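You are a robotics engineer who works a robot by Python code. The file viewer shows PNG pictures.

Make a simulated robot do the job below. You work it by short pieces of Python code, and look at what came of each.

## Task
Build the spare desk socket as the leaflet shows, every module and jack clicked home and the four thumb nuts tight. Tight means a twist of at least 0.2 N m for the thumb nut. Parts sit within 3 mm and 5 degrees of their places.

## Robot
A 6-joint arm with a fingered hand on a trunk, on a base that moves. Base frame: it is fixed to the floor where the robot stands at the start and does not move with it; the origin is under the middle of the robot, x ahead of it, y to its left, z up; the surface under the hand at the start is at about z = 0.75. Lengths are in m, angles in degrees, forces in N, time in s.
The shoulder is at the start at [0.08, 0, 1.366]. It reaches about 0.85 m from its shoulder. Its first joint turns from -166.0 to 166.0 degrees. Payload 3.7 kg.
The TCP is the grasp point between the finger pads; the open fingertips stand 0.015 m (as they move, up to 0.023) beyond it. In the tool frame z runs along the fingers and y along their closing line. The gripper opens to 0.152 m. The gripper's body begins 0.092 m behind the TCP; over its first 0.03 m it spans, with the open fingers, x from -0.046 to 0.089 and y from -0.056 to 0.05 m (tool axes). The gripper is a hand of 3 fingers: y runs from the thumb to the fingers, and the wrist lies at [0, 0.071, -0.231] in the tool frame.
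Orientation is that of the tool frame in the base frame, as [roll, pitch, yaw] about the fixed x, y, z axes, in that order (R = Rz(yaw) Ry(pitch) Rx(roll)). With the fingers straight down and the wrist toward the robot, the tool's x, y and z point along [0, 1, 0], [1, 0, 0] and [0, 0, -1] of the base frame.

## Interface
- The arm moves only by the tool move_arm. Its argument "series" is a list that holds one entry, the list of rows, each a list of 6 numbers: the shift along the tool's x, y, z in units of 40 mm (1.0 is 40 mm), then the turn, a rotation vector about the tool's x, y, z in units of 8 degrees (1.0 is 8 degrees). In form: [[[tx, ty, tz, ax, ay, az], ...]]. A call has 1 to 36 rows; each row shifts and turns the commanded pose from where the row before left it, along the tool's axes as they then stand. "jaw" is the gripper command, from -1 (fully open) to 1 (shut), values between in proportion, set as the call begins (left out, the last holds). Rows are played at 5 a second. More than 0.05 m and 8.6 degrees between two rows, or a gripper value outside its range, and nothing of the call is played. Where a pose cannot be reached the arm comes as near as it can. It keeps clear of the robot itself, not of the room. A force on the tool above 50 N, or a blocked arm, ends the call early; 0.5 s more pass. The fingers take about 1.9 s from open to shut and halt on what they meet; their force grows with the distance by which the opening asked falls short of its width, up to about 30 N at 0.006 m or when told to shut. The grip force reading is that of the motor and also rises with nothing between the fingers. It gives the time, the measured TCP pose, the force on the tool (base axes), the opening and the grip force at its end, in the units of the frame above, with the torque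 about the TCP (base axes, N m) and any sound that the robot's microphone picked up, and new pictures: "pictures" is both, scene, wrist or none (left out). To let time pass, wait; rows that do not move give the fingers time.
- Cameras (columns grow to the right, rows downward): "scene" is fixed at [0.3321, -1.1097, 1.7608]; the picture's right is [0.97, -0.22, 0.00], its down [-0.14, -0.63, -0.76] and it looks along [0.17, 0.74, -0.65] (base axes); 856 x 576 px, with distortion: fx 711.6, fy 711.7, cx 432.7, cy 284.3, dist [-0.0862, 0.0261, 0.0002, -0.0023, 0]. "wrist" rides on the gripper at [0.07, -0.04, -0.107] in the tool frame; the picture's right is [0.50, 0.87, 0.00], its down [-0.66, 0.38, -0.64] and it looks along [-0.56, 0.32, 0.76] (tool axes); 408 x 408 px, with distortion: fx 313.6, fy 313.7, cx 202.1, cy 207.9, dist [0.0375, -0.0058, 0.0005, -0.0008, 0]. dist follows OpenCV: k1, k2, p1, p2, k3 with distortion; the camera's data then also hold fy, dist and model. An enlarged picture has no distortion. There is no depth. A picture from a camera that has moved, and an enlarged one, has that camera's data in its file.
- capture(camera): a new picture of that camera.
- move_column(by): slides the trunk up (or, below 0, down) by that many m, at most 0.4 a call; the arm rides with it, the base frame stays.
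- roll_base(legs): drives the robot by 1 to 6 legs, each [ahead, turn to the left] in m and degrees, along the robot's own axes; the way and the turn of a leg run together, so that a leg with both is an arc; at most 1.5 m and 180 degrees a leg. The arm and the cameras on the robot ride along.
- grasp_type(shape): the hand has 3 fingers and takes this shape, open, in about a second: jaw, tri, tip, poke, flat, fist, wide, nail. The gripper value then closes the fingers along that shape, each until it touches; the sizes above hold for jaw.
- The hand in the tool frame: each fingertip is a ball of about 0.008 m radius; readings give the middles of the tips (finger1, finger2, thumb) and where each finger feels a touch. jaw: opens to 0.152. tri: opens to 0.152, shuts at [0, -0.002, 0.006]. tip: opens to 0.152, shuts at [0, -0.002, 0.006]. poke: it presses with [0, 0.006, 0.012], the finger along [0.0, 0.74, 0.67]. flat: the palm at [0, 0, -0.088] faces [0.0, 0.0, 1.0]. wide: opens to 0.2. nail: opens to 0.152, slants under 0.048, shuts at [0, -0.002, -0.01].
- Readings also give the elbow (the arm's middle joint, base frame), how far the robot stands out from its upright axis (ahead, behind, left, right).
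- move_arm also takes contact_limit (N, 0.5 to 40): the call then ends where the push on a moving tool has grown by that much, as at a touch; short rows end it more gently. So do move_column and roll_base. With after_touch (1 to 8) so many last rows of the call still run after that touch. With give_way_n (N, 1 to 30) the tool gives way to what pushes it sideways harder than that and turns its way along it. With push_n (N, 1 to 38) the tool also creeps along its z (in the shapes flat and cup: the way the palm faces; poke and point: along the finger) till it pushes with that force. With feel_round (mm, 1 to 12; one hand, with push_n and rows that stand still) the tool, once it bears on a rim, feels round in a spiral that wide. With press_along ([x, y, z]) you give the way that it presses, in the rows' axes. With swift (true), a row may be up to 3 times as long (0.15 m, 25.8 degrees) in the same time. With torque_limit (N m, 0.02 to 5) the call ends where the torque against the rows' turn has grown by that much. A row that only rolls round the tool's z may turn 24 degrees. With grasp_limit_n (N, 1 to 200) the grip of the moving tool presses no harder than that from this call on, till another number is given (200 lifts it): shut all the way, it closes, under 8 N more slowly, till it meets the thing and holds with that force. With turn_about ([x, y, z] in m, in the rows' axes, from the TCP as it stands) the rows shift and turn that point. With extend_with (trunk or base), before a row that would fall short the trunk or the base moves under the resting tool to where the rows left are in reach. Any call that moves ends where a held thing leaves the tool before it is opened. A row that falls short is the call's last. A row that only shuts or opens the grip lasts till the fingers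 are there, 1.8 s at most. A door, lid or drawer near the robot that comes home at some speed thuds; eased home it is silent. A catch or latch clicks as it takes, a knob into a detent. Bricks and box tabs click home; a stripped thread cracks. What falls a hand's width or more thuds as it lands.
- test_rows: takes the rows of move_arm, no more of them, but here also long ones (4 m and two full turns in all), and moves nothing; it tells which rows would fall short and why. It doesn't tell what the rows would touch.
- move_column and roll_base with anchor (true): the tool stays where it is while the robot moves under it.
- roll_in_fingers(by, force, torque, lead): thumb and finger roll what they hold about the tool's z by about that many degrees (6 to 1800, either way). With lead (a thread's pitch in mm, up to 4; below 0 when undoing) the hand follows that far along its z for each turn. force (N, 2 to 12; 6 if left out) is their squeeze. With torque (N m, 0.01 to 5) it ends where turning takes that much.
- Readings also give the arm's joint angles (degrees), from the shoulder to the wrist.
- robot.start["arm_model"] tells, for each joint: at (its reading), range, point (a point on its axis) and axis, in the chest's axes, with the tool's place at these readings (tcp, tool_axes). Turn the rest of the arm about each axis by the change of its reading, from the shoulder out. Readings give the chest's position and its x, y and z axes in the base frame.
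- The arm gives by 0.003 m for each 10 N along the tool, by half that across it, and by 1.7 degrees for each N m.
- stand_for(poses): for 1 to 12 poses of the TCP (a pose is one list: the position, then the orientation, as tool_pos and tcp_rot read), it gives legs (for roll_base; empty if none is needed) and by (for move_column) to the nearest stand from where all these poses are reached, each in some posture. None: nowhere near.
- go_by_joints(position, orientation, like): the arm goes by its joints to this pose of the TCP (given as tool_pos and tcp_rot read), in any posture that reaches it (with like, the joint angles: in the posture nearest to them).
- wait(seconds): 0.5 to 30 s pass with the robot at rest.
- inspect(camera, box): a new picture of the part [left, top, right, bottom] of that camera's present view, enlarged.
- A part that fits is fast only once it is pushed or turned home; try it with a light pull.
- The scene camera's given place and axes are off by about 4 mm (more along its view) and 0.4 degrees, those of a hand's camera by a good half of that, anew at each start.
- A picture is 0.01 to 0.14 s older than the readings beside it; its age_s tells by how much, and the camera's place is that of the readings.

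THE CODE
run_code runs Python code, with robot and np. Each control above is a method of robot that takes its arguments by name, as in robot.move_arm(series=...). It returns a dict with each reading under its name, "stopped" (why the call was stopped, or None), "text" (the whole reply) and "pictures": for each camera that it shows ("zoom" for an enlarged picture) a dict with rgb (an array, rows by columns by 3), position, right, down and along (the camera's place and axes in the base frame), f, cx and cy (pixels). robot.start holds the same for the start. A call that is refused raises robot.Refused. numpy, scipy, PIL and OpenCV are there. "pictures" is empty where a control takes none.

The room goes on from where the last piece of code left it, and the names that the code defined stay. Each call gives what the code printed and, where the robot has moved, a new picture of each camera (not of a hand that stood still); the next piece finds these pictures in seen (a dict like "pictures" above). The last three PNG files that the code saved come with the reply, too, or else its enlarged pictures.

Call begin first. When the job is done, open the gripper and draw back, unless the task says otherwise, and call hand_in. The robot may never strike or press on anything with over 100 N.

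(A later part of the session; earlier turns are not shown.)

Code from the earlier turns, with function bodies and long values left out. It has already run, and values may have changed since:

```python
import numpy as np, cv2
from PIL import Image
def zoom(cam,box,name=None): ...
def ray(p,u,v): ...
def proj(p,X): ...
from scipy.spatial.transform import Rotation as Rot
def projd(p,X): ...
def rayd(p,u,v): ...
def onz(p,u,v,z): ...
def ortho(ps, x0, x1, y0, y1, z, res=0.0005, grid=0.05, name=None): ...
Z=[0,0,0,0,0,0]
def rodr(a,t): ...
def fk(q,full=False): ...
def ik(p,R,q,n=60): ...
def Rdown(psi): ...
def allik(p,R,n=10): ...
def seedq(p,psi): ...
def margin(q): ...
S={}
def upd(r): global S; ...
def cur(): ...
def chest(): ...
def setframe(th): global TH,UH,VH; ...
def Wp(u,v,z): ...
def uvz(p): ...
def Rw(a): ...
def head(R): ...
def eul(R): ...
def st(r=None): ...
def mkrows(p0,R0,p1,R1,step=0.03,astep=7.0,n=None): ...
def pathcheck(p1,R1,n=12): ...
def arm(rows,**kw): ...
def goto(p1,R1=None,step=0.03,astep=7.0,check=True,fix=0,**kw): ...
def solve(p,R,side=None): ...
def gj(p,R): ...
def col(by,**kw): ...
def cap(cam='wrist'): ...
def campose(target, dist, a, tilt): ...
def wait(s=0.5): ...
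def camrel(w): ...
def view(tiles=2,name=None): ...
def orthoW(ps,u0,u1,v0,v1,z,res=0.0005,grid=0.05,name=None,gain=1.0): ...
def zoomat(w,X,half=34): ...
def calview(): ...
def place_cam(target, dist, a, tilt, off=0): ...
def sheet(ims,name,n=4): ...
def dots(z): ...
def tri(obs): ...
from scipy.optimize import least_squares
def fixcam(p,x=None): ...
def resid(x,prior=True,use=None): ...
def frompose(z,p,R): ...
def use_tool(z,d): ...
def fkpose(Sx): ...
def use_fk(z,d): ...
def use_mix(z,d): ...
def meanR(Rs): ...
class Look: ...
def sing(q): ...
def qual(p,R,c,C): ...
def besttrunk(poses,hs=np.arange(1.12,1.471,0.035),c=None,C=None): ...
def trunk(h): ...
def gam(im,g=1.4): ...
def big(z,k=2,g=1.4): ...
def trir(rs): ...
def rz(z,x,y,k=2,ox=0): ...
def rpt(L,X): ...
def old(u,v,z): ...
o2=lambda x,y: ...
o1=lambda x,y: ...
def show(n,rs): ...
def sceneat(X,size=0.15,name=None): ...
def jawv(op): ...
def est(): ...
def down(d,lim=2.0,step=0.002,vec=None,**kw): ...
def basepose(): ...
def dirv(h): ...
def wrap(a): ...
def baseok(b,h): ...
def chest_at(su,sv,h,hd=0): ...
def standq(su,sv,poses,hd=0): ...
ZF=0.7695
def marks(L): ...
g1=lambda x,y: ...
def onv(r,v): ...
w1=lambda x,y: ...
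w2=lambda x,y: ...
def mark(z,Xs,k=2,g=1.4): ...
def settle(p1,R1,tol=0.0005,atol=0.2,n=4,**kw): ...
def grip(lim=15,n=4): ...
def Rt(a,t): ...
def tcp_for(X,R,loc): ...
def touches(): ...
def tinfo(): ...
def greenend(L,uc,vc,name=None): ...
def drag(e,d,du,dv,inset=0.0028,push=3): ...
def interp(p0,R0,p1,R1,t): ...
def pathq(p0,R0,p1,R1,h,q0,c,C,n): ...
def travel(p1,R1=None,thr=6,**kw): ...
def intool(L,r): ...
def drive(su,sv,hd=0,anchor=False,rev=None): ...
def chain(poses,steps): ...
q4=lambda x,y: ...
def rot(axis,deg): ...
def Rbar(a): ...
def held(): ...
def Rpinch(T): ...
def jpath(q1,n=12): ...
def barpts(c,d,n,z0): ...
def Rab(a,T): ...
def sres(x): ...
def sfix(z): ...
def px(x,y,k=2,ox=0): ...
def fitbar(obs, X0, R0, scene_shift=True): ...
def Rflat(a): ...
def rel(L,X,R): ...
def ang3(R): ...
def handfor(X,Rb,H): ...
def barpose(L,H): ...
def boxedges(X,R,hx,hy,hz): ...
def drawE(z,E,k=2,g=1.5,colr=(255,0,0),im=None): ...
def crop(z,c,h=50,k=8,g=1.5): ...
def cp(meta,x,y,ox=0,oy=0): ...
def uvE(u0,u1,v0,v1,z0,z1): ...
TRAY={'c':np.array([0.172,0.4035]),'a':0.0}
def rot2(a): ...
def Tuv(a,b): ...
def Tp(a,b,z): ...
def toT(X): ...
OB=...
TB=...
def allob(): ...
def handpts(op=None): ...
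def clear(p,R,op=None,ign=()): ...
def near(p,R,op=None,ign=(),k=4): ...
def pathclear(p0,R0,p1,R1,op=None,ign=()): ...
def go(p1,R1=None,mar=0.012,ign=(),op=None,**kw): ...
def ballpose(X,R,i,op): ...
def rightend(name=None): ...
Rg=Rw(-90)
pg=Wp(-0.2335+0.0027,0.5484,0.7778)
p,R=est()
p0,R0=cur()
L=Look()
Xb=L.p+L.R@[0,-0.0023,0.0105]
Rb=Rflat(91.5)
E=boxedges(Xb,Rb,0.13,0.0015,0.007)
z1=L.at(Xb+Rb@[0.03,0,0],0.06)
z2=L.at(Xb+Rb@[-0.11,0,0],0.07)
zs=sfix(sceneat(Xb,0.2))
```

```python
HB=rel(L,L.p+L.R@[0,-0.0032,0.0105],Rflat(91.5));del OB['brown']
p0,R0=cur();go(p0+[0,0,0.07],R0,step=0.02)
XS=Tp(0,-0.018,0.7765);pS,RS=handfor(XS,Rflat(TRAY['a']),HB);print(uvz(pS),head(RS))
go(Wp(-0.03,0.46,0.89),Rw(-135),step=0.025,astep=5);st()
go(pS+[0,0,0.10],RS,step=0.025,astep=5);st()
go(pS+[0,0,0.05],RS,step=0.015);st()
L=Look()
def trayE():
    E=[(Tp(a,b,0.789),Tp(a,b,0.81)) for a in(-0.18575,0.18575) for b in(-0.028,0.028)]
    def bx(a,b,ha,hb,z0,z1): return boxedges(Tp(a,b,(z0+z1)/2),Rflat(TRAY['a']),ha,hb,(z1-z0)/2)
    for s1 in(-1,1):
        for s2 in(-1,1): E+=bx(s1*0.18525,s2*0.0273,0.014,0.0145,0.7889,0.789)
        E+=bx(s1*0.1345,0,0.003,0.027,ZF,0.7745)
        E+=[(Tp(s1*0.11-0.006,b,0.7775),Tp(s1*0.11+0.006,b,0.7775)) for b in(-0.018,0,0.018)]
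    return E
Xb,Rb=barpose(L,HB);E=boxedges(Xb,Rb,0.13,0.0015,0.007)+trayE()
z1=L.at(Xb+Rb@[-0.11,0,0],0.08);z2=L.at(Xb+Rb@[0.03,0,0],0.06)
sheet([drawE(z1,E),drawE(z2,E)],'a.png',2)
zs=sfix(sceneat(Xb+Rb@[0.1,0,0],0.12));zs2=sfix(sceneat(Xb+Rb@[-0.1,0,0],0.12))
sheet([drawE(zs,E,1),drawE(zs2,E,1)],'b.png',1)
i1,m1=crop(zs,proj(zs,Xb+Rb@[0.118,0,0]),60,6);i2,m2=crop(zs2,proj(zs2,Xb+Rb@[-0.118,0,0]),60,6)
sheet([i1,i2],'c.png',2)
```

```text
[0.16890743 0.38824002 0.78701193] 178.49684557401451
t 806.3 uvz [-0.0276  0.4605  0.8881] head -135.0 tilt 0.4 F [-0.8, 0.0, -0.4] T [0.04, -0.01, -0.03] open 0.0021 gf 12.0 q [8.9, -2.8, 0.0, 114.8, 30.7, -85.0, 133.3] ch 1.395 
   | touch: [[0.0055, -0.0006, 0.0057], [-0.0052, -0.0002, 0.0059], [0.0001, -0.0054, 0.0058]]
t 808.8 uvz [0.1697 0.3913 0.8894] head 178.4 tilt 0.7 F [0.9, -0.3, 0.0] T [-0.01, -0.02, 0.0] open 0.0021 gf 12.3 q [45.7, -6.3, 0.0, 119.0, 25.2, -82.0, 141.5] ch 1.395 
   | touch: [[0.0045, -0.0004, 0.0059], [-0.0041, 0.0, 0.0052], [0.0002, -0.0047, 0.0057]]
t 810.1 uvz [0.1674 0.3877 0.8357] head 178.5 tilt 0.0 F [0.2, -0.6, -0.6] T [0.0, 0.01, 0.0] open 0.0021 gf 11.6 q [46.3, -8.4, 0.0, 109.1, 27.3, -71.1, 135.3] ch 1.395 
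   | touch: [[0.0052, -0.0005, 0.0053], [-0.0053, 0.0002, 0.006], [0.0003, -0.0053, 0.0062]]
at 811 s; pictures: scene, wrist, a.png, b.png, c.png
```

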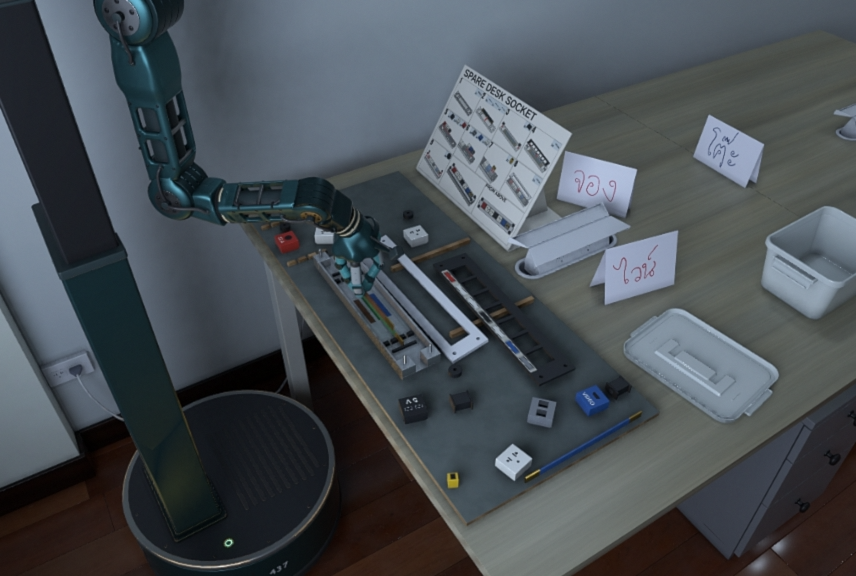

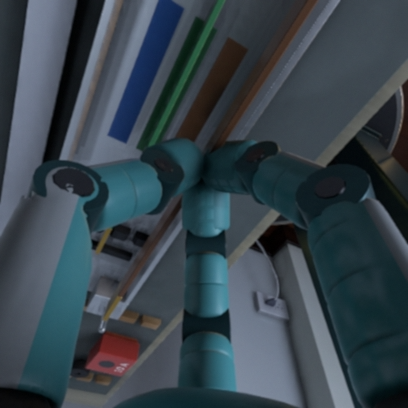

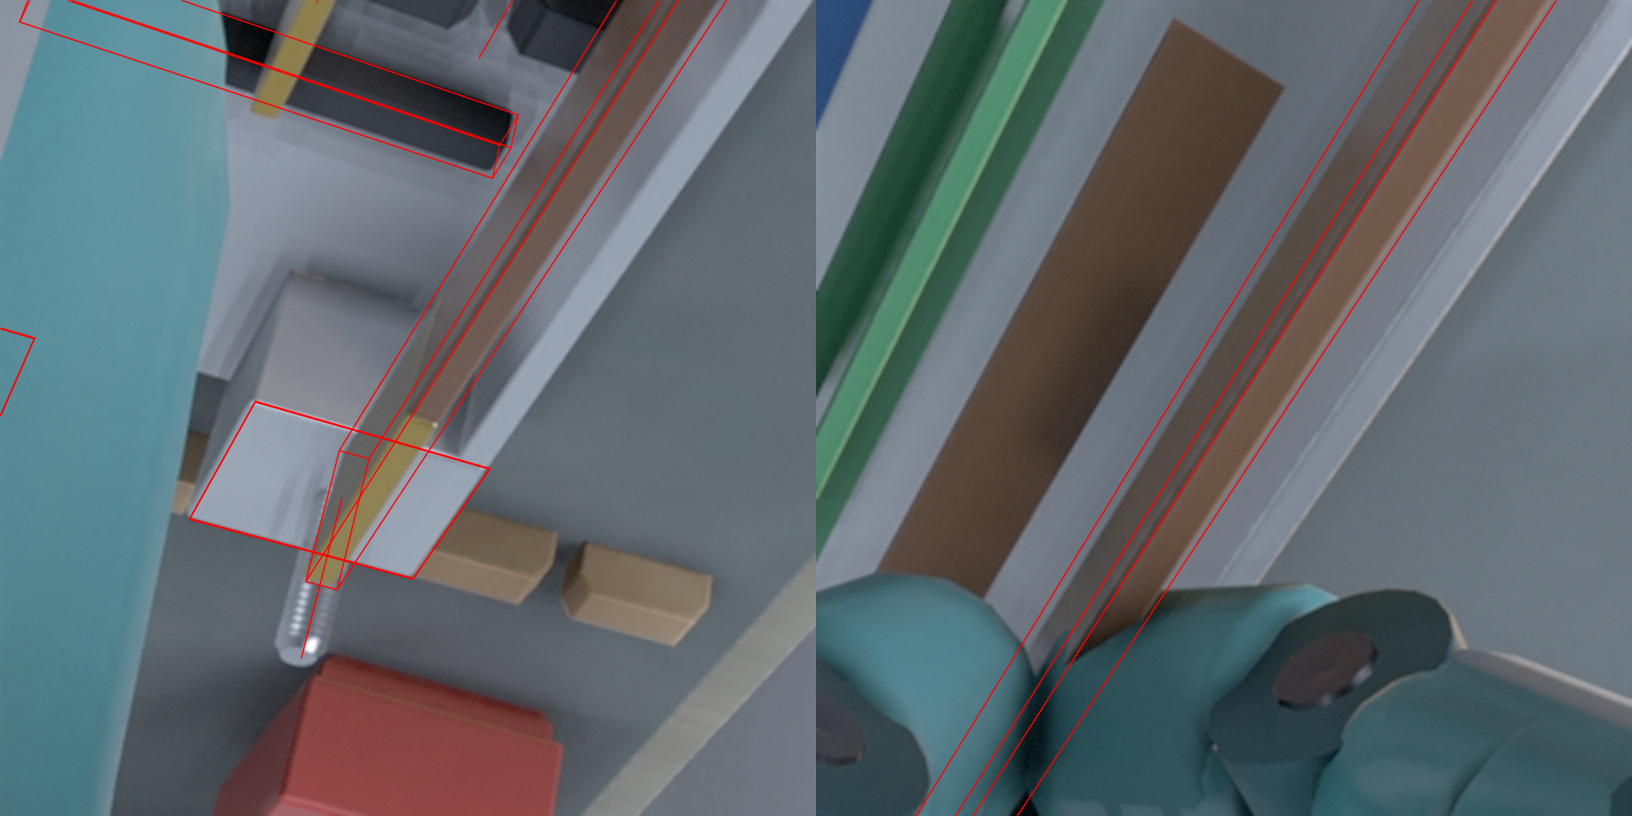

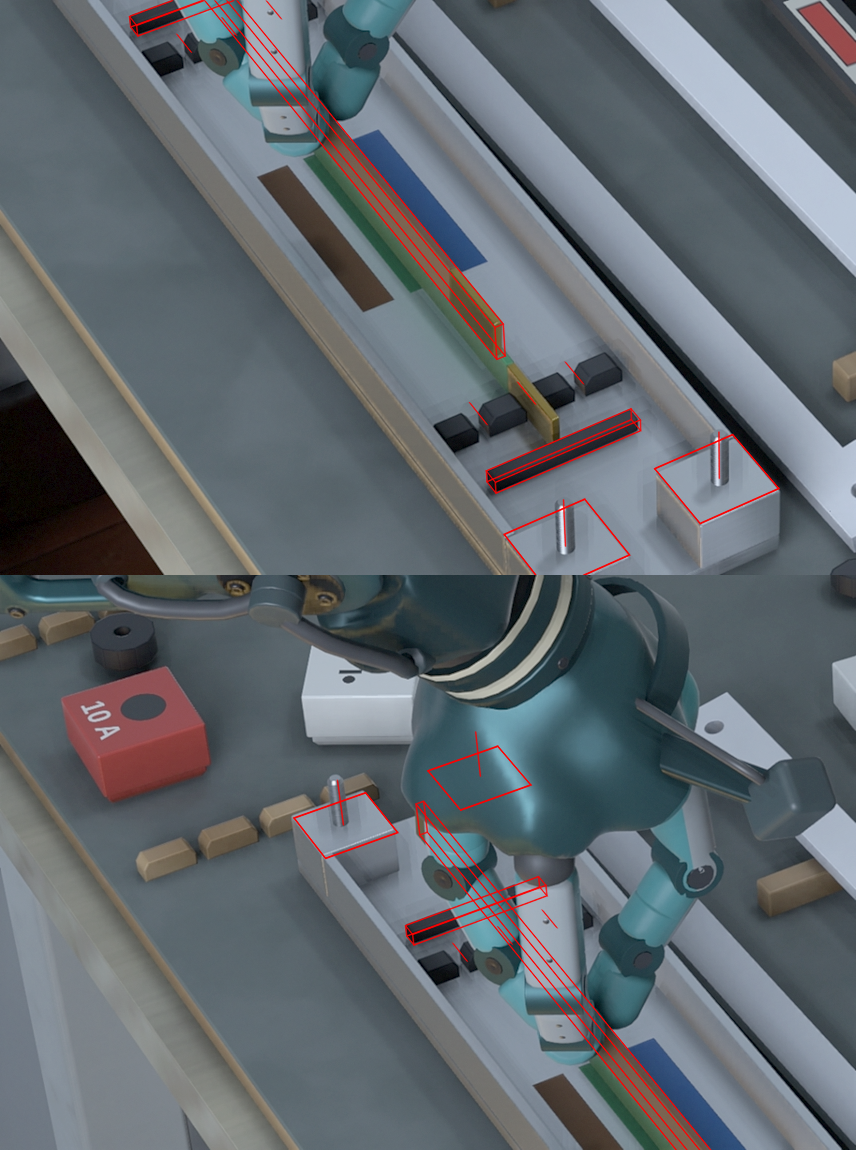

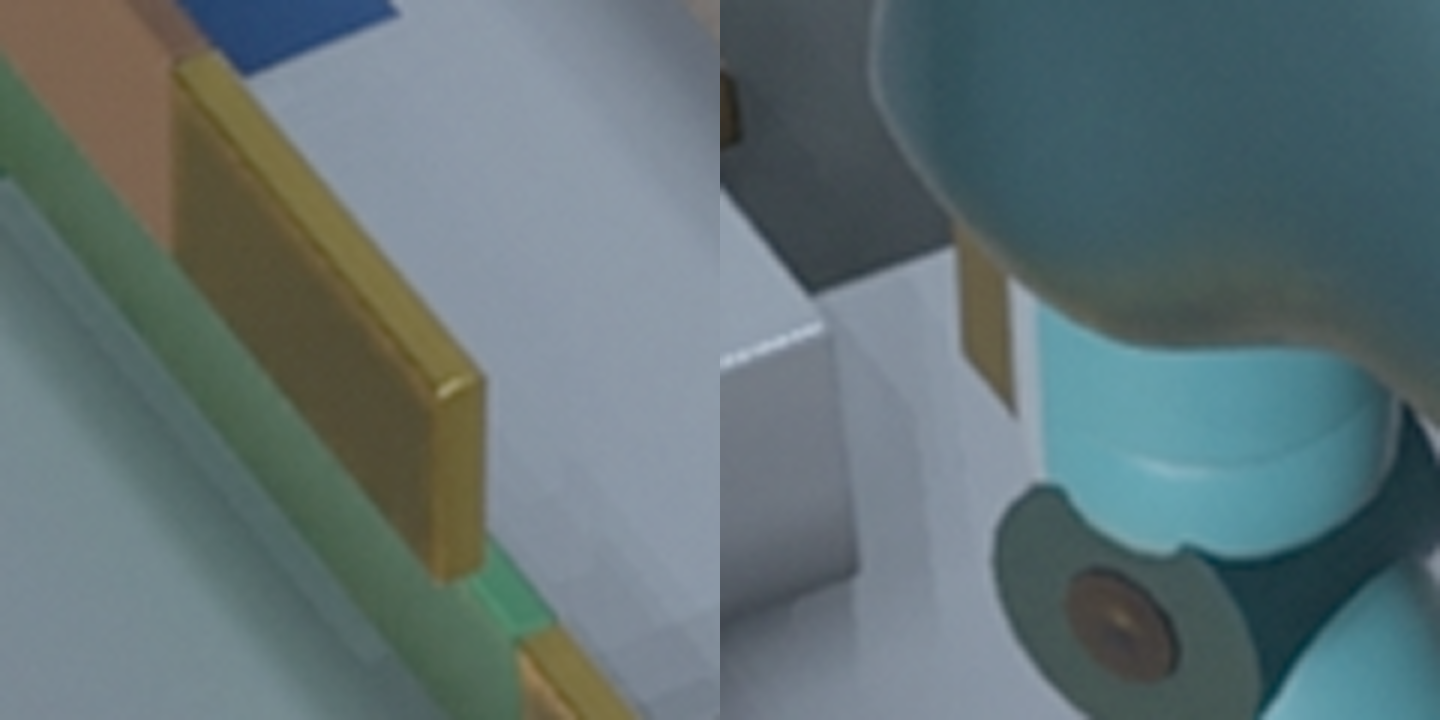

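```python
obs=[(zs,[0.13,-0.0015,0.007],cp(m1,441,394),1),(zs,[0.13,0.0015,0.007],cp(m1,486,375),1),(zs,[0.13,-0.0015,-0.007],cp(m1,442,587),1),(zs,[0.13,0.0015,-0.007],cp(m1,486,567),1),
(zs2,[-0.13,-0.0015,-0.007],cp(m2,962,352,720),1),
(z1,[-0.13,0.0015,0.007],px(304,581),0),(z1,[-0.13,-0.0015,0.007],px(333,590),0),
(z1,[-0.1,0.0016,0.0071],px(409,415),0),(z1,[-0.1,-0.0016,0.0071],px(438,424),0),(z1,[-0.1,0.0016,-0.0071],px(441,293),0)]
X2,R2=fitbar(obs,Xb,Rb);print(toT(X2),ang3(R2),'was',toT(Xb),ang3(Rb))
HB2=rel(L,X2,R2);print(HB2[0])
for dz in(0.012,0.010,0.008,0.006):
  for roll in(0,-5,5):
    pS,RS=handfor(XS+[0,0,dz],Rflat(TRAY['a'])@rot([1,0,0],roll),HB2);print(dz,roll,near(pS,RS,k=2),near(pS,RS,0.012,k=2))
```

```text
res [-0.4  0.   0.3 -0.  -0.3  0.2  0.4  0.3 -0.6 -0.3 -0.1 -0.3  0.6 -0.3
 -1.8  1.   0.8  2.1  0.4 -2.6  1.5  0.2  0.1]
[-0.00606403 -0.01856518  0.82196725] [-2.2   0.07  0.19] was [-0.00130064 -0.0181938   0.82512516] [ 0.19 -0.15 -0.07]
[-0.00475456 -0.00271618  0.01365599]
0.012 0 [('t_near', 5.4), ('green', 6.6)] [('t_near', 2.4), ('green', 5.0)]
0.012 -5 [('green', 5.7), ('t_near', 6.2)] [('t_near', 3.5), ('green', 3.8)]
0.012 5 [('t_near', 4.6), ('green', 7.4)] [('t_near', 1.4), ('green', 6.1)]
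0.01 0 [('t_near', 4.6), ('green', 5.0)] [('t_near', 1.4), ('green', 3.1)]
0.01 -5 [('green', 4.1), ('t_near', 5.4)] [('green', 2.0), ('t_near', 2.4)]
0.01 5 [('t_near', 3.9), ('green', 5.9)] [('t_near', 0.4), ('green', 4.3)]
0.008 0 [('green', 3.6), ('t_near', 4.2)] [('t_near', 0.6), ('green', 1.4)]
0.008 -5 [('green', 2.7), ('t_near', 4.9)] [('green', 0.2), ('t_near', 1.5)]
0.008 5 [('t_near', 3.0), ('green', 4.5)] [('t_near', -0.2), ('green', 2.6)]
0.006 0 [('green', 2.3), ('t_near', 3.4)] [('green', -0.2), ('t_near', 0.2)]
0.006 -5 [('green', 1.4), ('t_near', 4.6)] [('green', -1.4), ('t_near', 1.0)]
0.006 5 [('t_near', 2.2), ('green', 3.2)] [('t_near', -1.2), ('green', 0.9)]
at 811 s; pictures: none, as the robot has not moved
```

```python
def fitbox(obs,X0,R0,sx=(0.0005,0.002,0.0005),sr=(5,5,5),ss=0.001):
    def f(x):
        R=R0@Rot.from_rotvec(x[3:6]).as_matrix();r=[]
        for z,P,c_,sc_ in obs:
            X=X0+R0@x[:3]+R@np.array(P)+(x[6:9] if sc_ else 0)
            r+=list((projd(z,X)-c_)/z['f']*np.linalg.norm(X-z['position'])/(0.0004 if sc_ else 0.0003))
        return np.r_[r,x[6:9]/ss,x[:3]/np.array(sx),x[3:6]/np.radians(sr)]
    s=least_squares(f,np.zeros(9),x_scale=1e-3);print('res',np.round(s.fun,1))
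    return X0+R0@s.x[:3],R0@Rot.from_rotvec(s.x[3:6]).as_matrix()
X2,R2=fitbox(obs,Xb,Rb);print(toT(X2),ang3(R2),'was',toT(Xb),ang3(Rb))
HB2=rel(L,X2,R2);print(HB2[0])
for dz in(0.010,0.008,0.006):
  for roll in(0,-5,5):
    pS,RS=handfor(XS+[0,0,dz],Rflat(TRAY['a'])@rot([1,0,0],roll),HB2);print(dz,roll,near(pS,RS,k=2),near(pS,RS,0.008,k=2))
```

```text
res [-0.4 -0.2  0.2 -0.2 -0.2  0.2  0.6  0.3  0.1  0.  -0.7  0.4 -0.   0.5
 -0.8  0.5  1.2  1.3  0.8 -3.  -0.6  0.3  0.2 -0.9  0.1  0.2 -0.4 -0.
  0. ]
[-0.00176649 -0.01802409  0.82520502] [-2.06 -0.19  0.04] was [-0.00130064 -0.0181938   0.82512516] [ 0.19 -0.15 -0.07]
[-0.00046974 -0.00335849  0.01041986]
0.01 0 [('green', 3.0), ('t_near', 3.4)] [('t_near', 1.0), ('green', 1.8)]
0.01 -5 [('green', 2.4), ('t_near', 4.0)] [('green', 1.1), ('t_near', 1.6)]
0.01 5 [('t_near', 2.4), ('green', 3.7)] [('t_near', 0.1), ('green', 2.7)]
0.008 0 [('green', 1.9), ('t_near', 2.6)] [('t_near', 0.2), ('green', 0.6)]
0.008 -5 [('green', 1.3), ('t_near', 3.5)] [('green', -0.2), ('t_near', 1.3)]
0.008 5 [('t_near', 1.7), ('green', 2.6)] [('t_near', -0.8), ('green', 1.3)]
0.006 0 [('green', 1.1), ('t_near', 2.1)] [('t_near', -0.5), ('green', -0.4)]
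0.006 -5 [('green', 0.6), ('t_near', 3.0)] [('green', -1.1), ('t_near', 0.6)]
0.006 5 [('t_near', 0.9), ('green', 1.7)] [('t_near', -1.4), ('green', 0.3)]
at 811 s; pictures: none, as the robot has not moved
```

```python
HB=HB2
RbS=Rflat(TRAY['a'])@rot([1,0,0],-2);XS=Tp(0,-0.018,ZF)+RbS@[0,0,0.007]
pS,RS=handfor(XS,RbS,HB)
goto(pS+[0,0,0.02],RS,step=0.01,astep=2)
L=settle(pS+[0,0,0.0105],RS,n=3,contact_limit=2);st()
def barview():
    Xb,Rb=barpose(L,HB);print('bar',np.round(toT(Xb),4),ang3(Rb),near(L.p,L.R,k=2))
    E=boxedges(Xb,Rb,0.13,0.0015,0.007)+trayE()
    z1=L.at(Xb+Rb@[-0.115,0,0],0.06)
    zs=sfix(sceneat(Xb+Rb@[0.1,0,0],0.12));i1,m1=crop(zs,proj(zs,Xb+Rb@[0.12,0,0]),102,4)
    zc=dict(zs);zc['rgb']=zs['rgb'];im=drawE(zs,E,4);x0,y0,k=m1;i2=im[y0*4:y0*4+816,x0*4:x0*4+816]
    sheet([drawE(z1,E),i2,big(z1),i1],'a.png',2)
barview()
```

```text
settle 2 err uvz mm [-0.   0.1 -0.3] rot [ 0.05  0.19 -0.11]
t 815.2 uvz [0.1688 0.3881 0.7987] head 178.5 tilt 0.1 F [-0.02, 0.29, -0.69] T [-0.01, 0.01, 0.0] open 0.0021 gf 11.9 q [46.6, -8.1, 0.0, 100.5, 29.1, -63.9, 130.9] ch 1.395 
   | touch: [[0.0054, -0.0007, 0.0062], [-0.0045, -0.0004, 0.0062], [0.0003, -0.005, 0.0064]]
bar [ 0.     -0.0178  0.7872] [-2.05 -0.19  0.01] [('green', 3.1), ('t_near', 4.1)]
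at 815 s; pictures: scene, wrist, a.png
```

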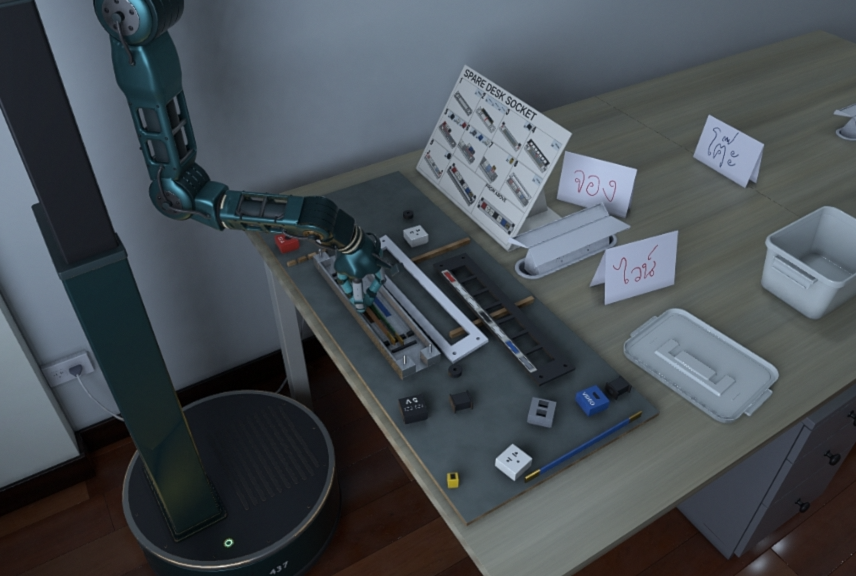

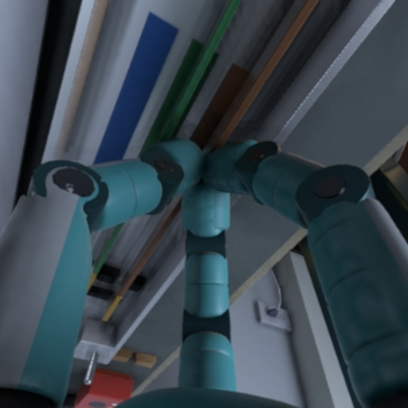

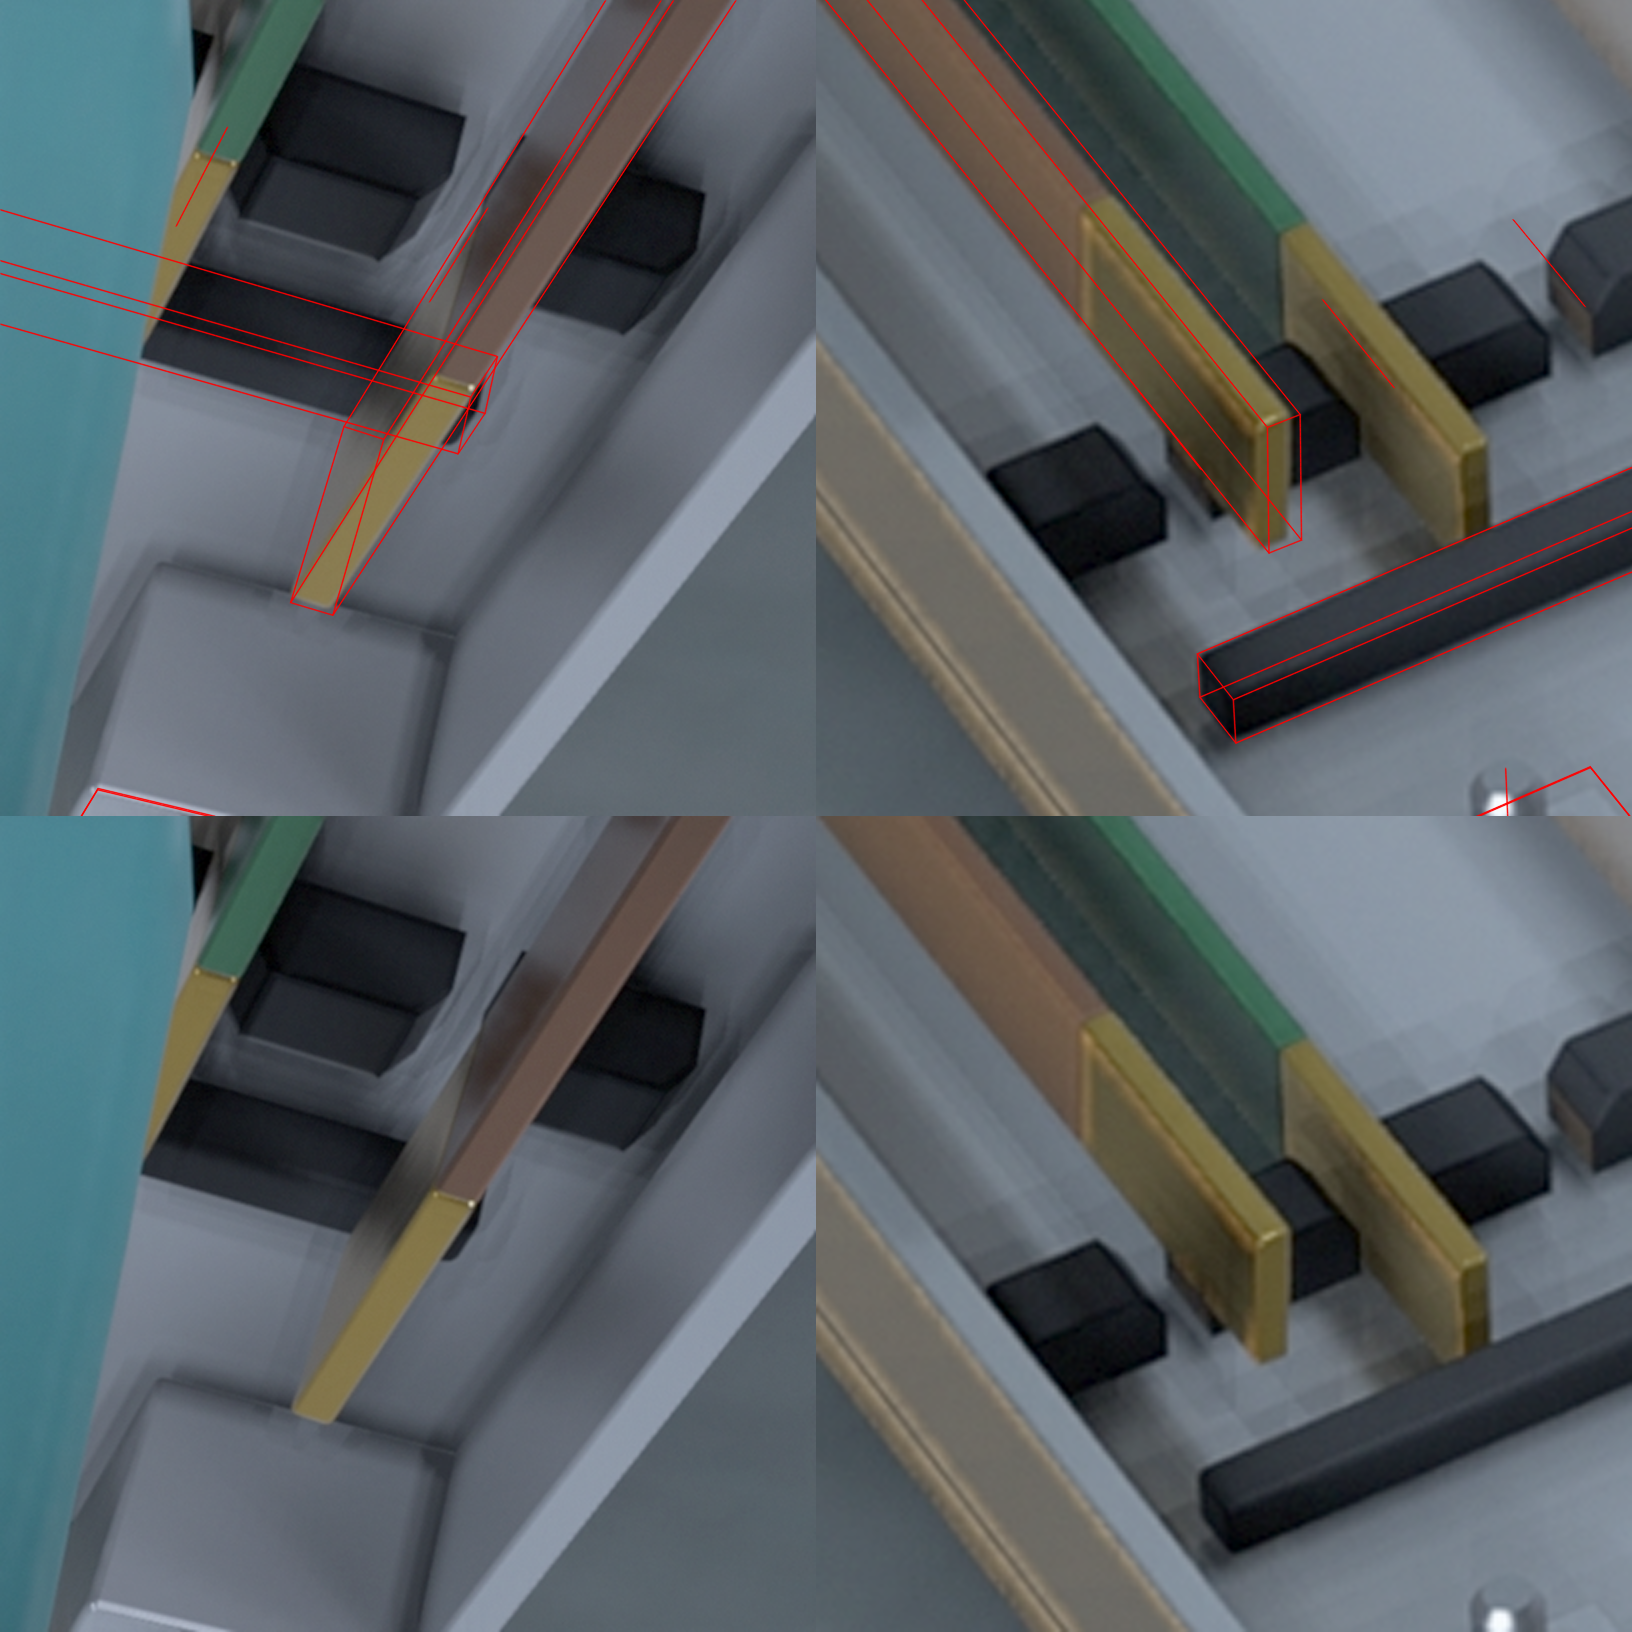

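```python
arm(mkrows(L.p,L.R,pS+VH*0.0004+[0,0,0.0035],RS,n=6)+[Z],contact_limit=1.5);st();tinfo()
L=Look();barview()
```

```text
t 817.1 uvz [0.1704 0.3898 0.792 ] head 178.6 tilt 0.4 F [-0.1, -0.9, -1.2] T [0.02, 0.01, 0.04] open 0.0021 gf 11.6 q [46.9, -7.7, 0.0, 98.7, 30.0, -62.9, 129.9] ch 1.395 
   | touch: [[0.0047, -0.001, 0.0057], [-0.005, -0.0006, 0.0061], [0.0001, -0.0055, 0.0066]]
  finger 0 touch uvz [0.1748 0.3904 0.7859] from ball mm [-1.1  4.6  0.9]
  finger 1 touch uvz [0.1651 0.3902 0.7855] from ball mm [ 2.3  4.6 -1.8]
  finger 2 touch uvz [0.1703 0.395  0.785 ] from ball mm [-0.1 -4.7 -0.4]
bar [ 3.000e-04 -1.670e-02  7.804e-01] [-1.81  0.22  0.1 ] [('green', -1.0), ('t_near', 3.0)]
at 818 s; pictures: scene, wrist, a.png
```

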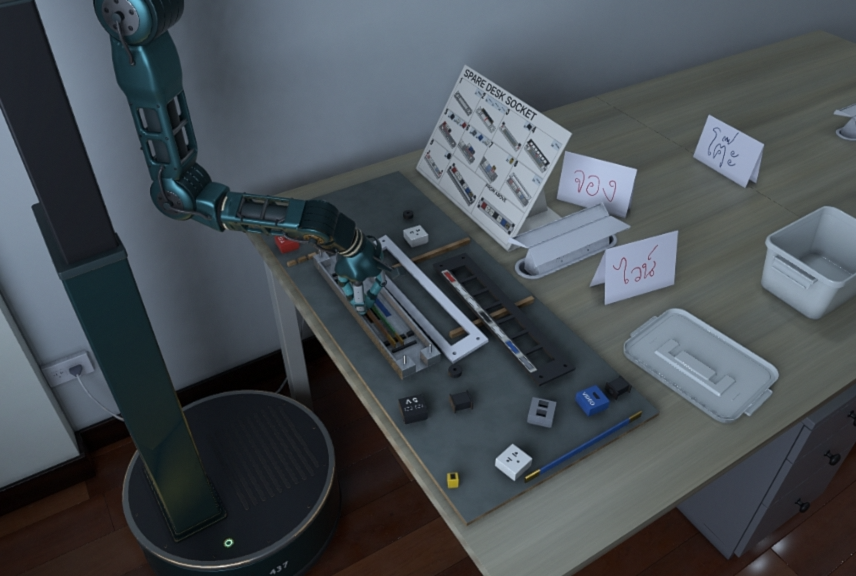

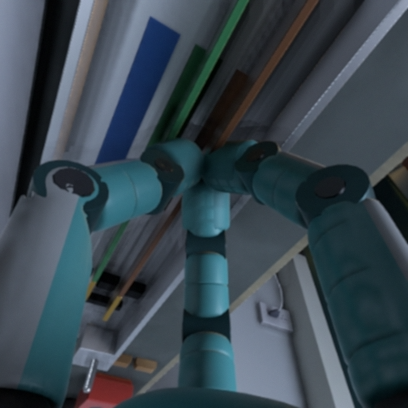

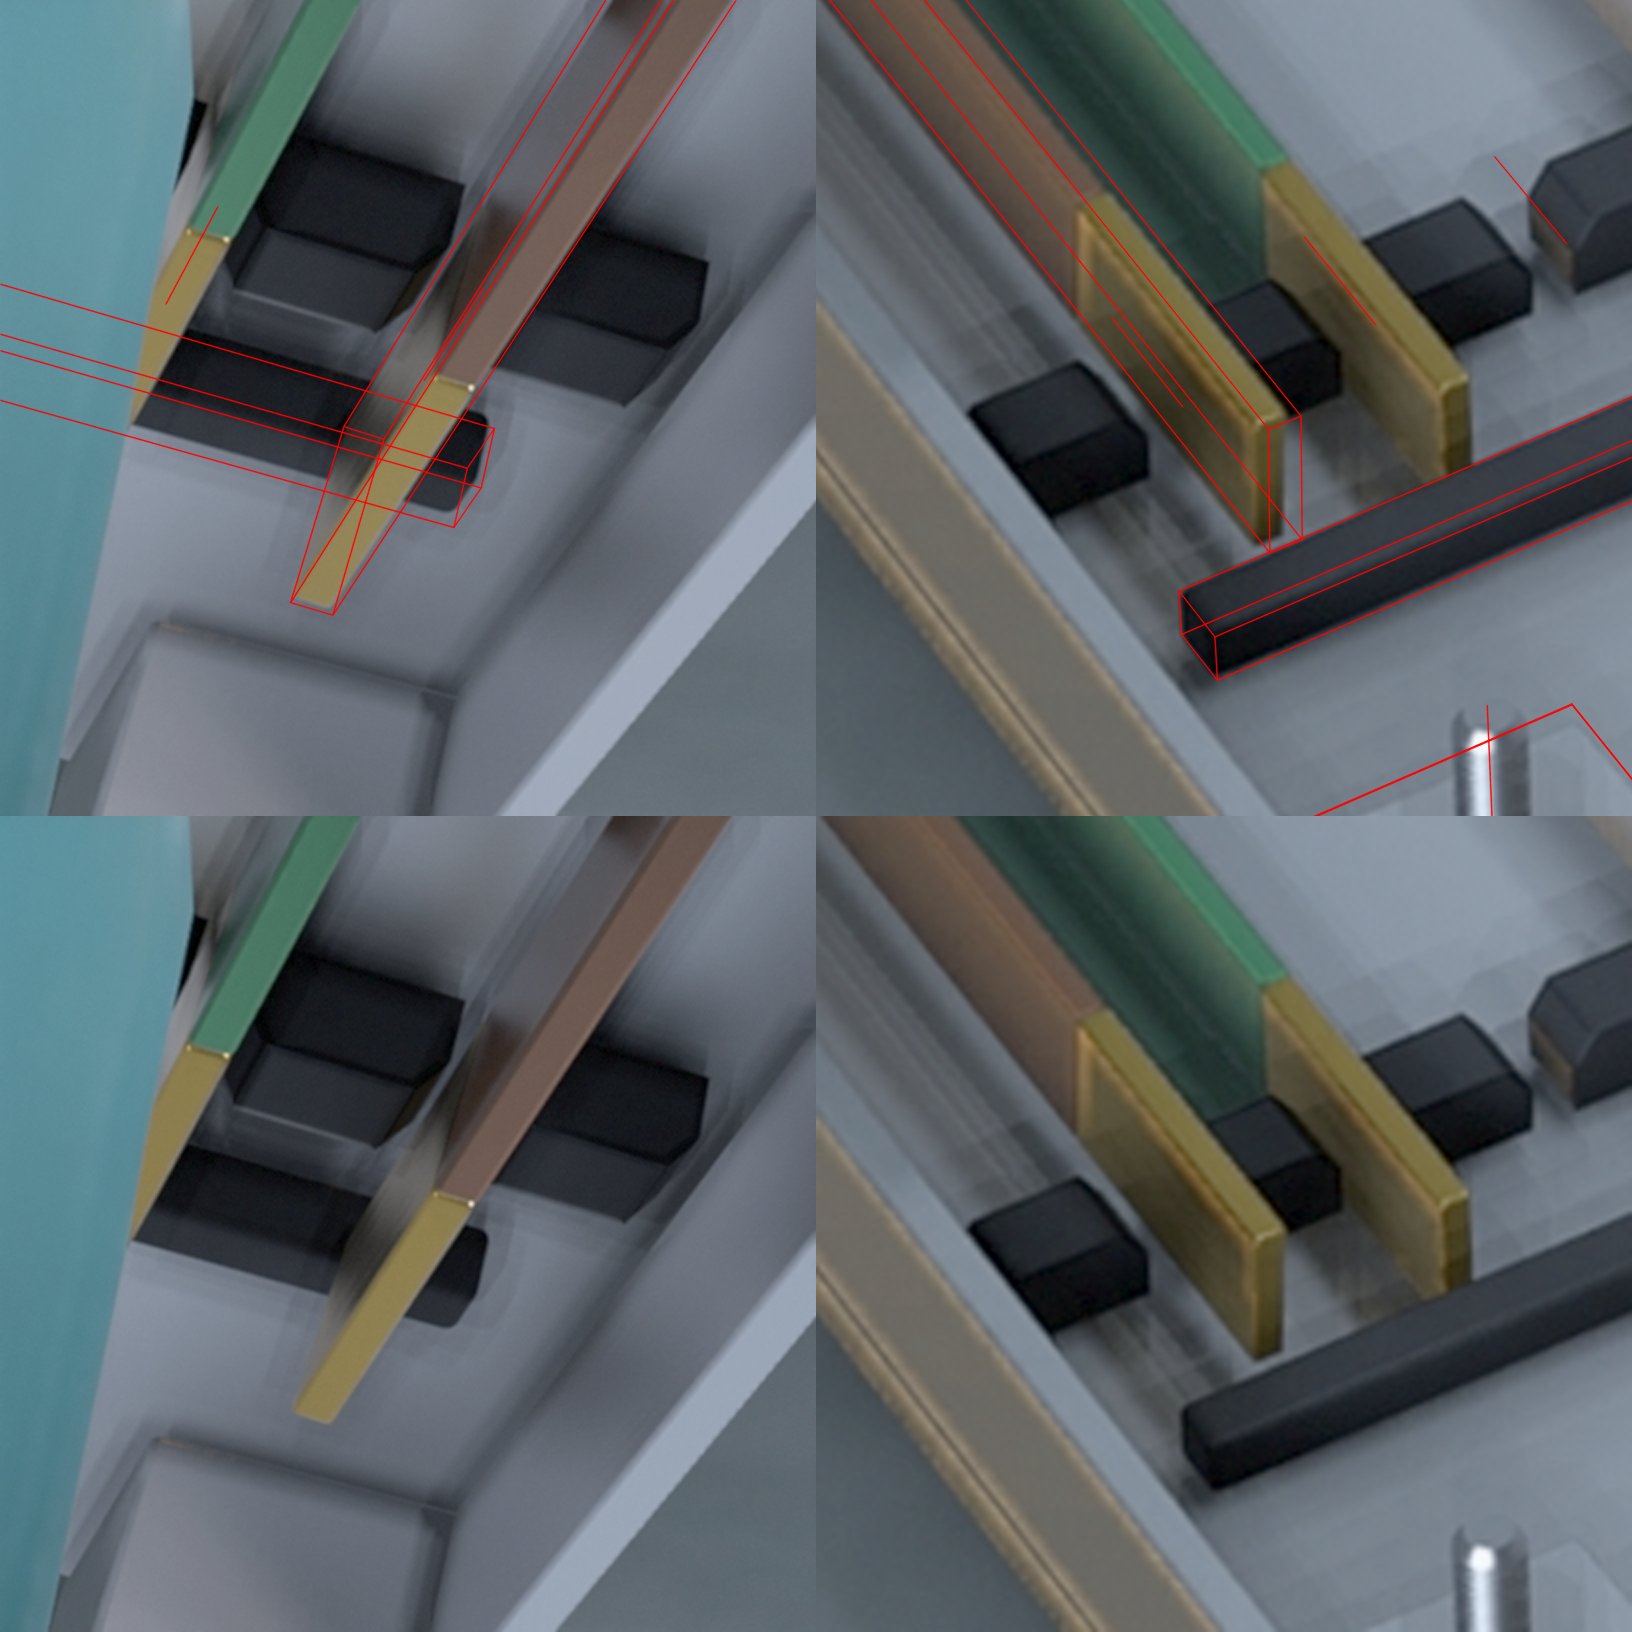

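```python
arm([Z]*4,jaw=jawv(0.009));st();tinfo()
p0,R0=cur();goto(p0+[0,0,0.03],R0,step=0.006);st()
L=Look()
z1=L.at(Tp(-0.12,-0.01,0.777),0.06)
sheet([big(z1),rightend()],'a.png',2)
```

```text
t 819.2 uvz [0.1703 0.3897 0.7919] head 178.6 tilt 0.4 F [-0.21, 0.11, -0.29] T [0.01, -0.01, 0.01] open 0.0095 gf 0.0 q [46.9, -7.7, 0.0, 98.7, 30.0, -62.9, 129.8] ch 1.395 
t 820.5 uvz [0.1694 0.3884 0.82  ] head 178.6 tilt 0.4 F [-0.1, 1.0, 0.0] T [0.04, 0.03, -0.03] open 0.0085 gf 0.0 q [46.9, -8.1, 0.0, 105.3, 28.7, -68.4, 133.2] ch 1.395
at 821 s; pictures: scene, wrist, a.png
```

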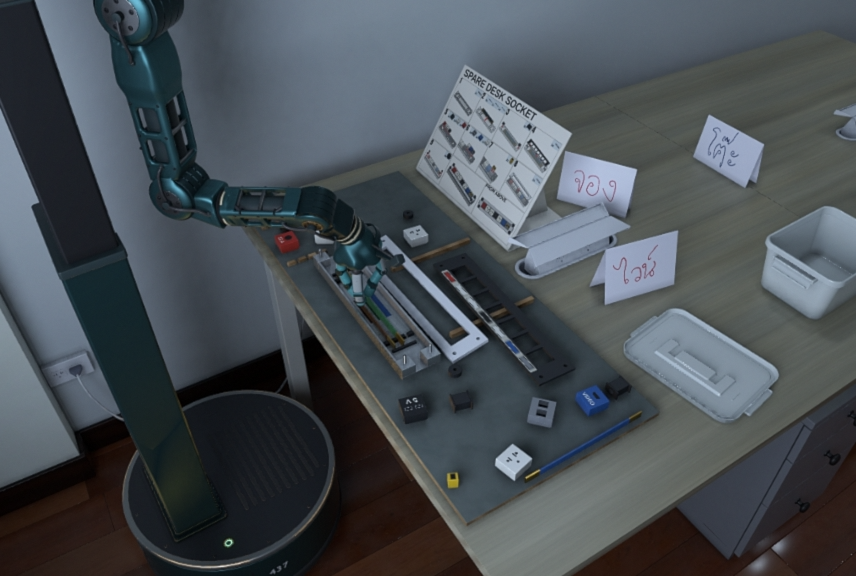

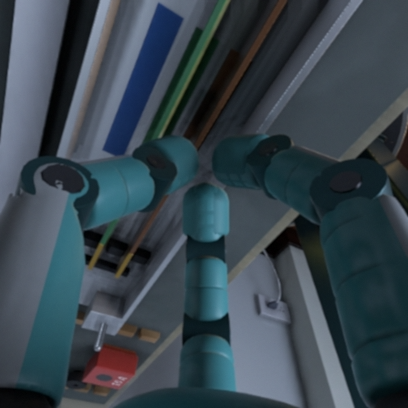

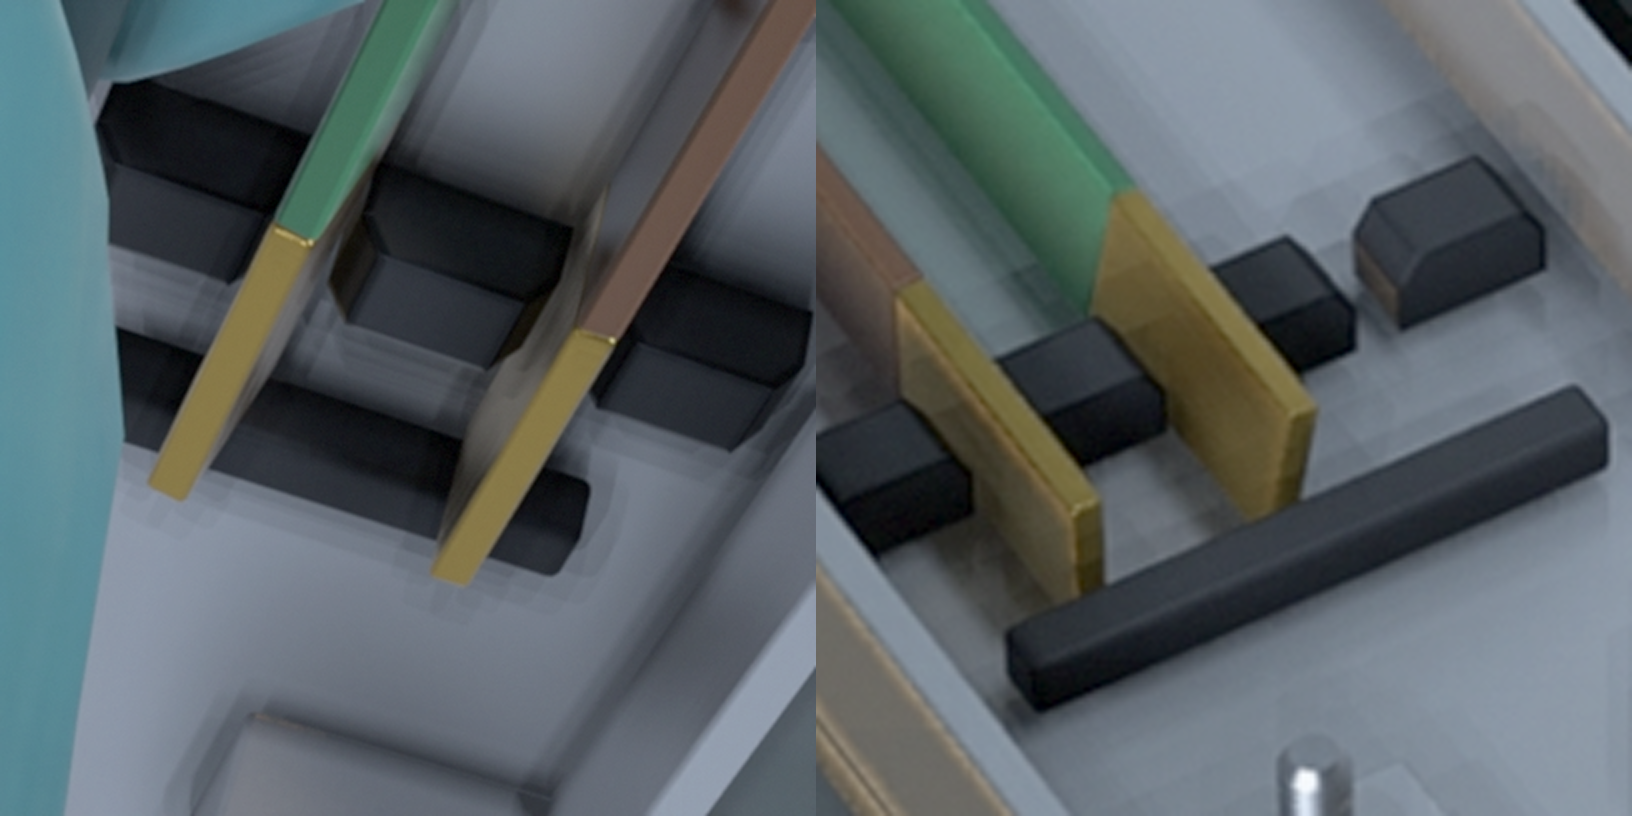

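```python
TB['brown']=(0,-0.018,0,0.13,0.0015,0.7835)
p0,R0=cur();go(p0+[0,0,0.08],R0)
poses=[(Wp(0.668,0.555,0.778),Rw(150)),(Wp(0.668,0.555,0.86),Rw(150)),(Tp(0,0.021,0.792),Rw(-120)),(Tp(0,0.021,0.86),Rw(-120))]
for su,sv in[(0.30,0.2),(0.27,0.17),(0.25,0.15),(0.25,0.2),(0.32,0.22),(0.3,0.15),(0.22,0.18),(0.34,0.25)]:
    print(su,sv,baseok(np.array([su,sv-0.08]),0),standq(su,sv,poses[:2]),standq(su,sv,poses[2:]))
```

```text
0.3 0.2 True (np.float64(1.3999999999999995), [3.0, 4.0, 5.0, 7.0, 8.0, 9.0, 11.0, 12.0, 14.0, -1.0, -1.0]) (np.float64(1.4699999999999993), [-1.0, -1.0, -1.0, -1.0, 4.0, 9.0, 15.0, 21.0, 28.0, 35.0, 37.0])
0.27 0.17 True (np.float64(1.3649999999999995), [4.0, 5.0, 6.0, 8.0, 9.0, 10.0, 12.0, 12.0, -1.0, -1.0, -1.0]) (np.float64(1.4699999999999993), [-1.0, -1.0, -1.0, -1.0, 8.0, 13.0, 18.0, 24.0, 31.0, 38.0, 43.0])
0.25 0.15 True (np.float64(1.2949999999999997), [5.0, 6.0, 7.0, 9.0, 10.0, 11.0, 5.0, -1.0, -1.0, -1.0, -1.0]) (np.float64(1.4699999999999993), [-1.0, -1.0, -1.0, -1.0, 6.0, 13.0, 21.0, 27.0, 34.0, 40.0, 47.0])
0.25 0.2 True (np.float64(1.3649999999999995), [7.0, 8.0, 10.0, 11.0, 13.0, 14.0, 16.0, 16.0, -1.0, -1.0, -1.0]) (np.float64(1.4699999999999993), [-1.0, -1.0, -1.0, -1.0, 2.0, 7.0, 13.0, 20.0, 26.0, 34.0, 41.0])
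0.32 0.22 True (np.float64(1.4349999999999994), [2.0, 3.0, 5.0, 6.0, 7.0, 9.0, 10.0, 12.0, 14.0, 16.0, -1.0]) (np.float64(1.4699999999999993), [-1.0, -1.0, -1.0, -1.0, 2.0, 7.0, 13.0, 20.0, 26.0, 29.0, 33.0])
0.3 0.15 True (np.float64(1.3649999999999995), [1.0, 2.0, 3.0, 4.0, 5.0, 6.0, 7.0, 9.0, -1.0, -1.0, -1.0]) (np.float64(1.4699999999999993), [-1.0, -1.0, -1.0, 2.0, 10.0, 17.0, 22.0, 28.0, 35.0, 40.0, 43.0])
0.22 0.18 True (np.float64(1.2949999999999997), [9.0, 10.0, 11.0, 13.0, 14.0, 16.0, -1.0, -1.0, -1.0, -1.0, -1.0]) (np.float64(1.4699999999999993), [-1.0, -1.0, -1.0, -1.0, 3.0, 10.0, 16.0, 22.0, 29.0, 36.0, 43.0])
0.34 0.25 True (np.float64(1.4349999999999994), [-1.0, 3.0, 5.0, 6.0, 8.0, 9.0, 11.0, 12.0, 14.0, 17.0, 15.0]) (np.float64(1.4699999999999993), [-1.0, -1.0, -1.0, -1.0, -1.0, 5.0, 11.0, 14.0, 17.0, 19.0, 22.0])
at 822 s; pictures: scene, wrist
```

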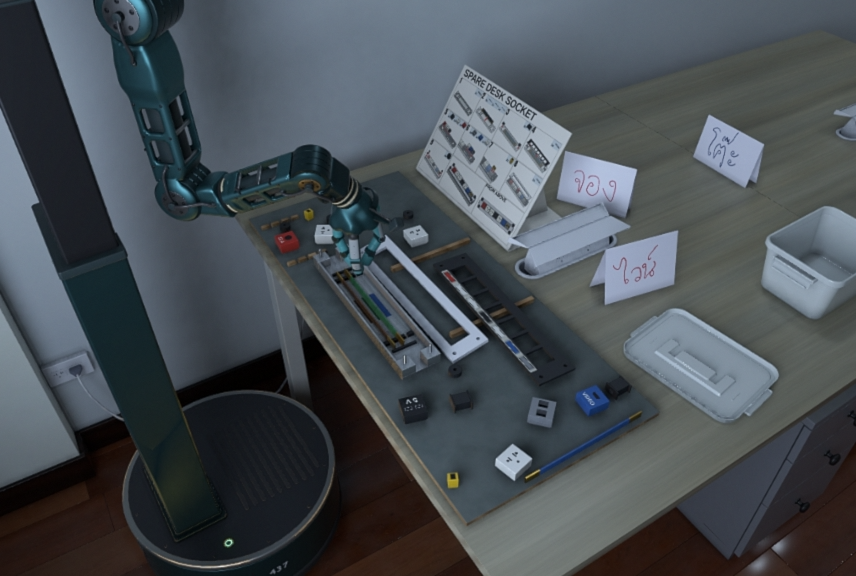

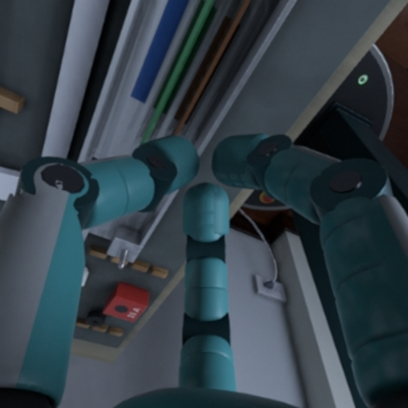

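```python
go(Wp(0.12,0.42,0.95),Rw(-150))
drive(0.27,0.21);st()
for a_,t_ in[(165,22),(175,22),(170,15)]:
    p,R=place_cam(Wp(0.65,0.55,0.77),0.30,a_,t_,8);print(np.round(uvz(p),3),near(p,R,k=1),besttrunk([(p,R)]))
```

```text
legs [[0.0, -77.785], [0.283, 0.0], [0.0, 75.435]] shoulder [0.267 0.21 ] hd 0.1 None
t 831.8 uvz [0.4048 0.4866 0.9507] head -152.0 tilt 0.1 F [1.1, -0.9, -0.3] T [-0.01, 0.02, 0.03] open 0.0085 gf 0.0 q [38.8, 1.0, 0.0, 125.0, 37.4, -104.3, 130.1] ch 1.394 
[0.666 0.555 0.936] [('grey', 141.2)] (np.float64(1.4699999999999993), [9.0, 14.0, 19.0, 25.0, 28.0, 30.0, 32.0, 34.0, 36.0, 39.0, 43.0])
[0.665 0.558 0.936] [('grey', 141.1)] (np.float64(1.4349999999999994), [8.0, 13.0, 18.0, 23.0, 29.0, 34.0, 40.0, 46.0, 49.0, 53.0, 48.0])
[0.685 0.564 0.933] [('bluebar', 139.7)] (np.float64(1.4699999999999993), [9.0, 13.0, 17.0, 22.0, 27.0, 33.0, 36.0, 39.0, 42.0, 46.0, 48.0])
at 832 s; pictures: scene, wrist
```

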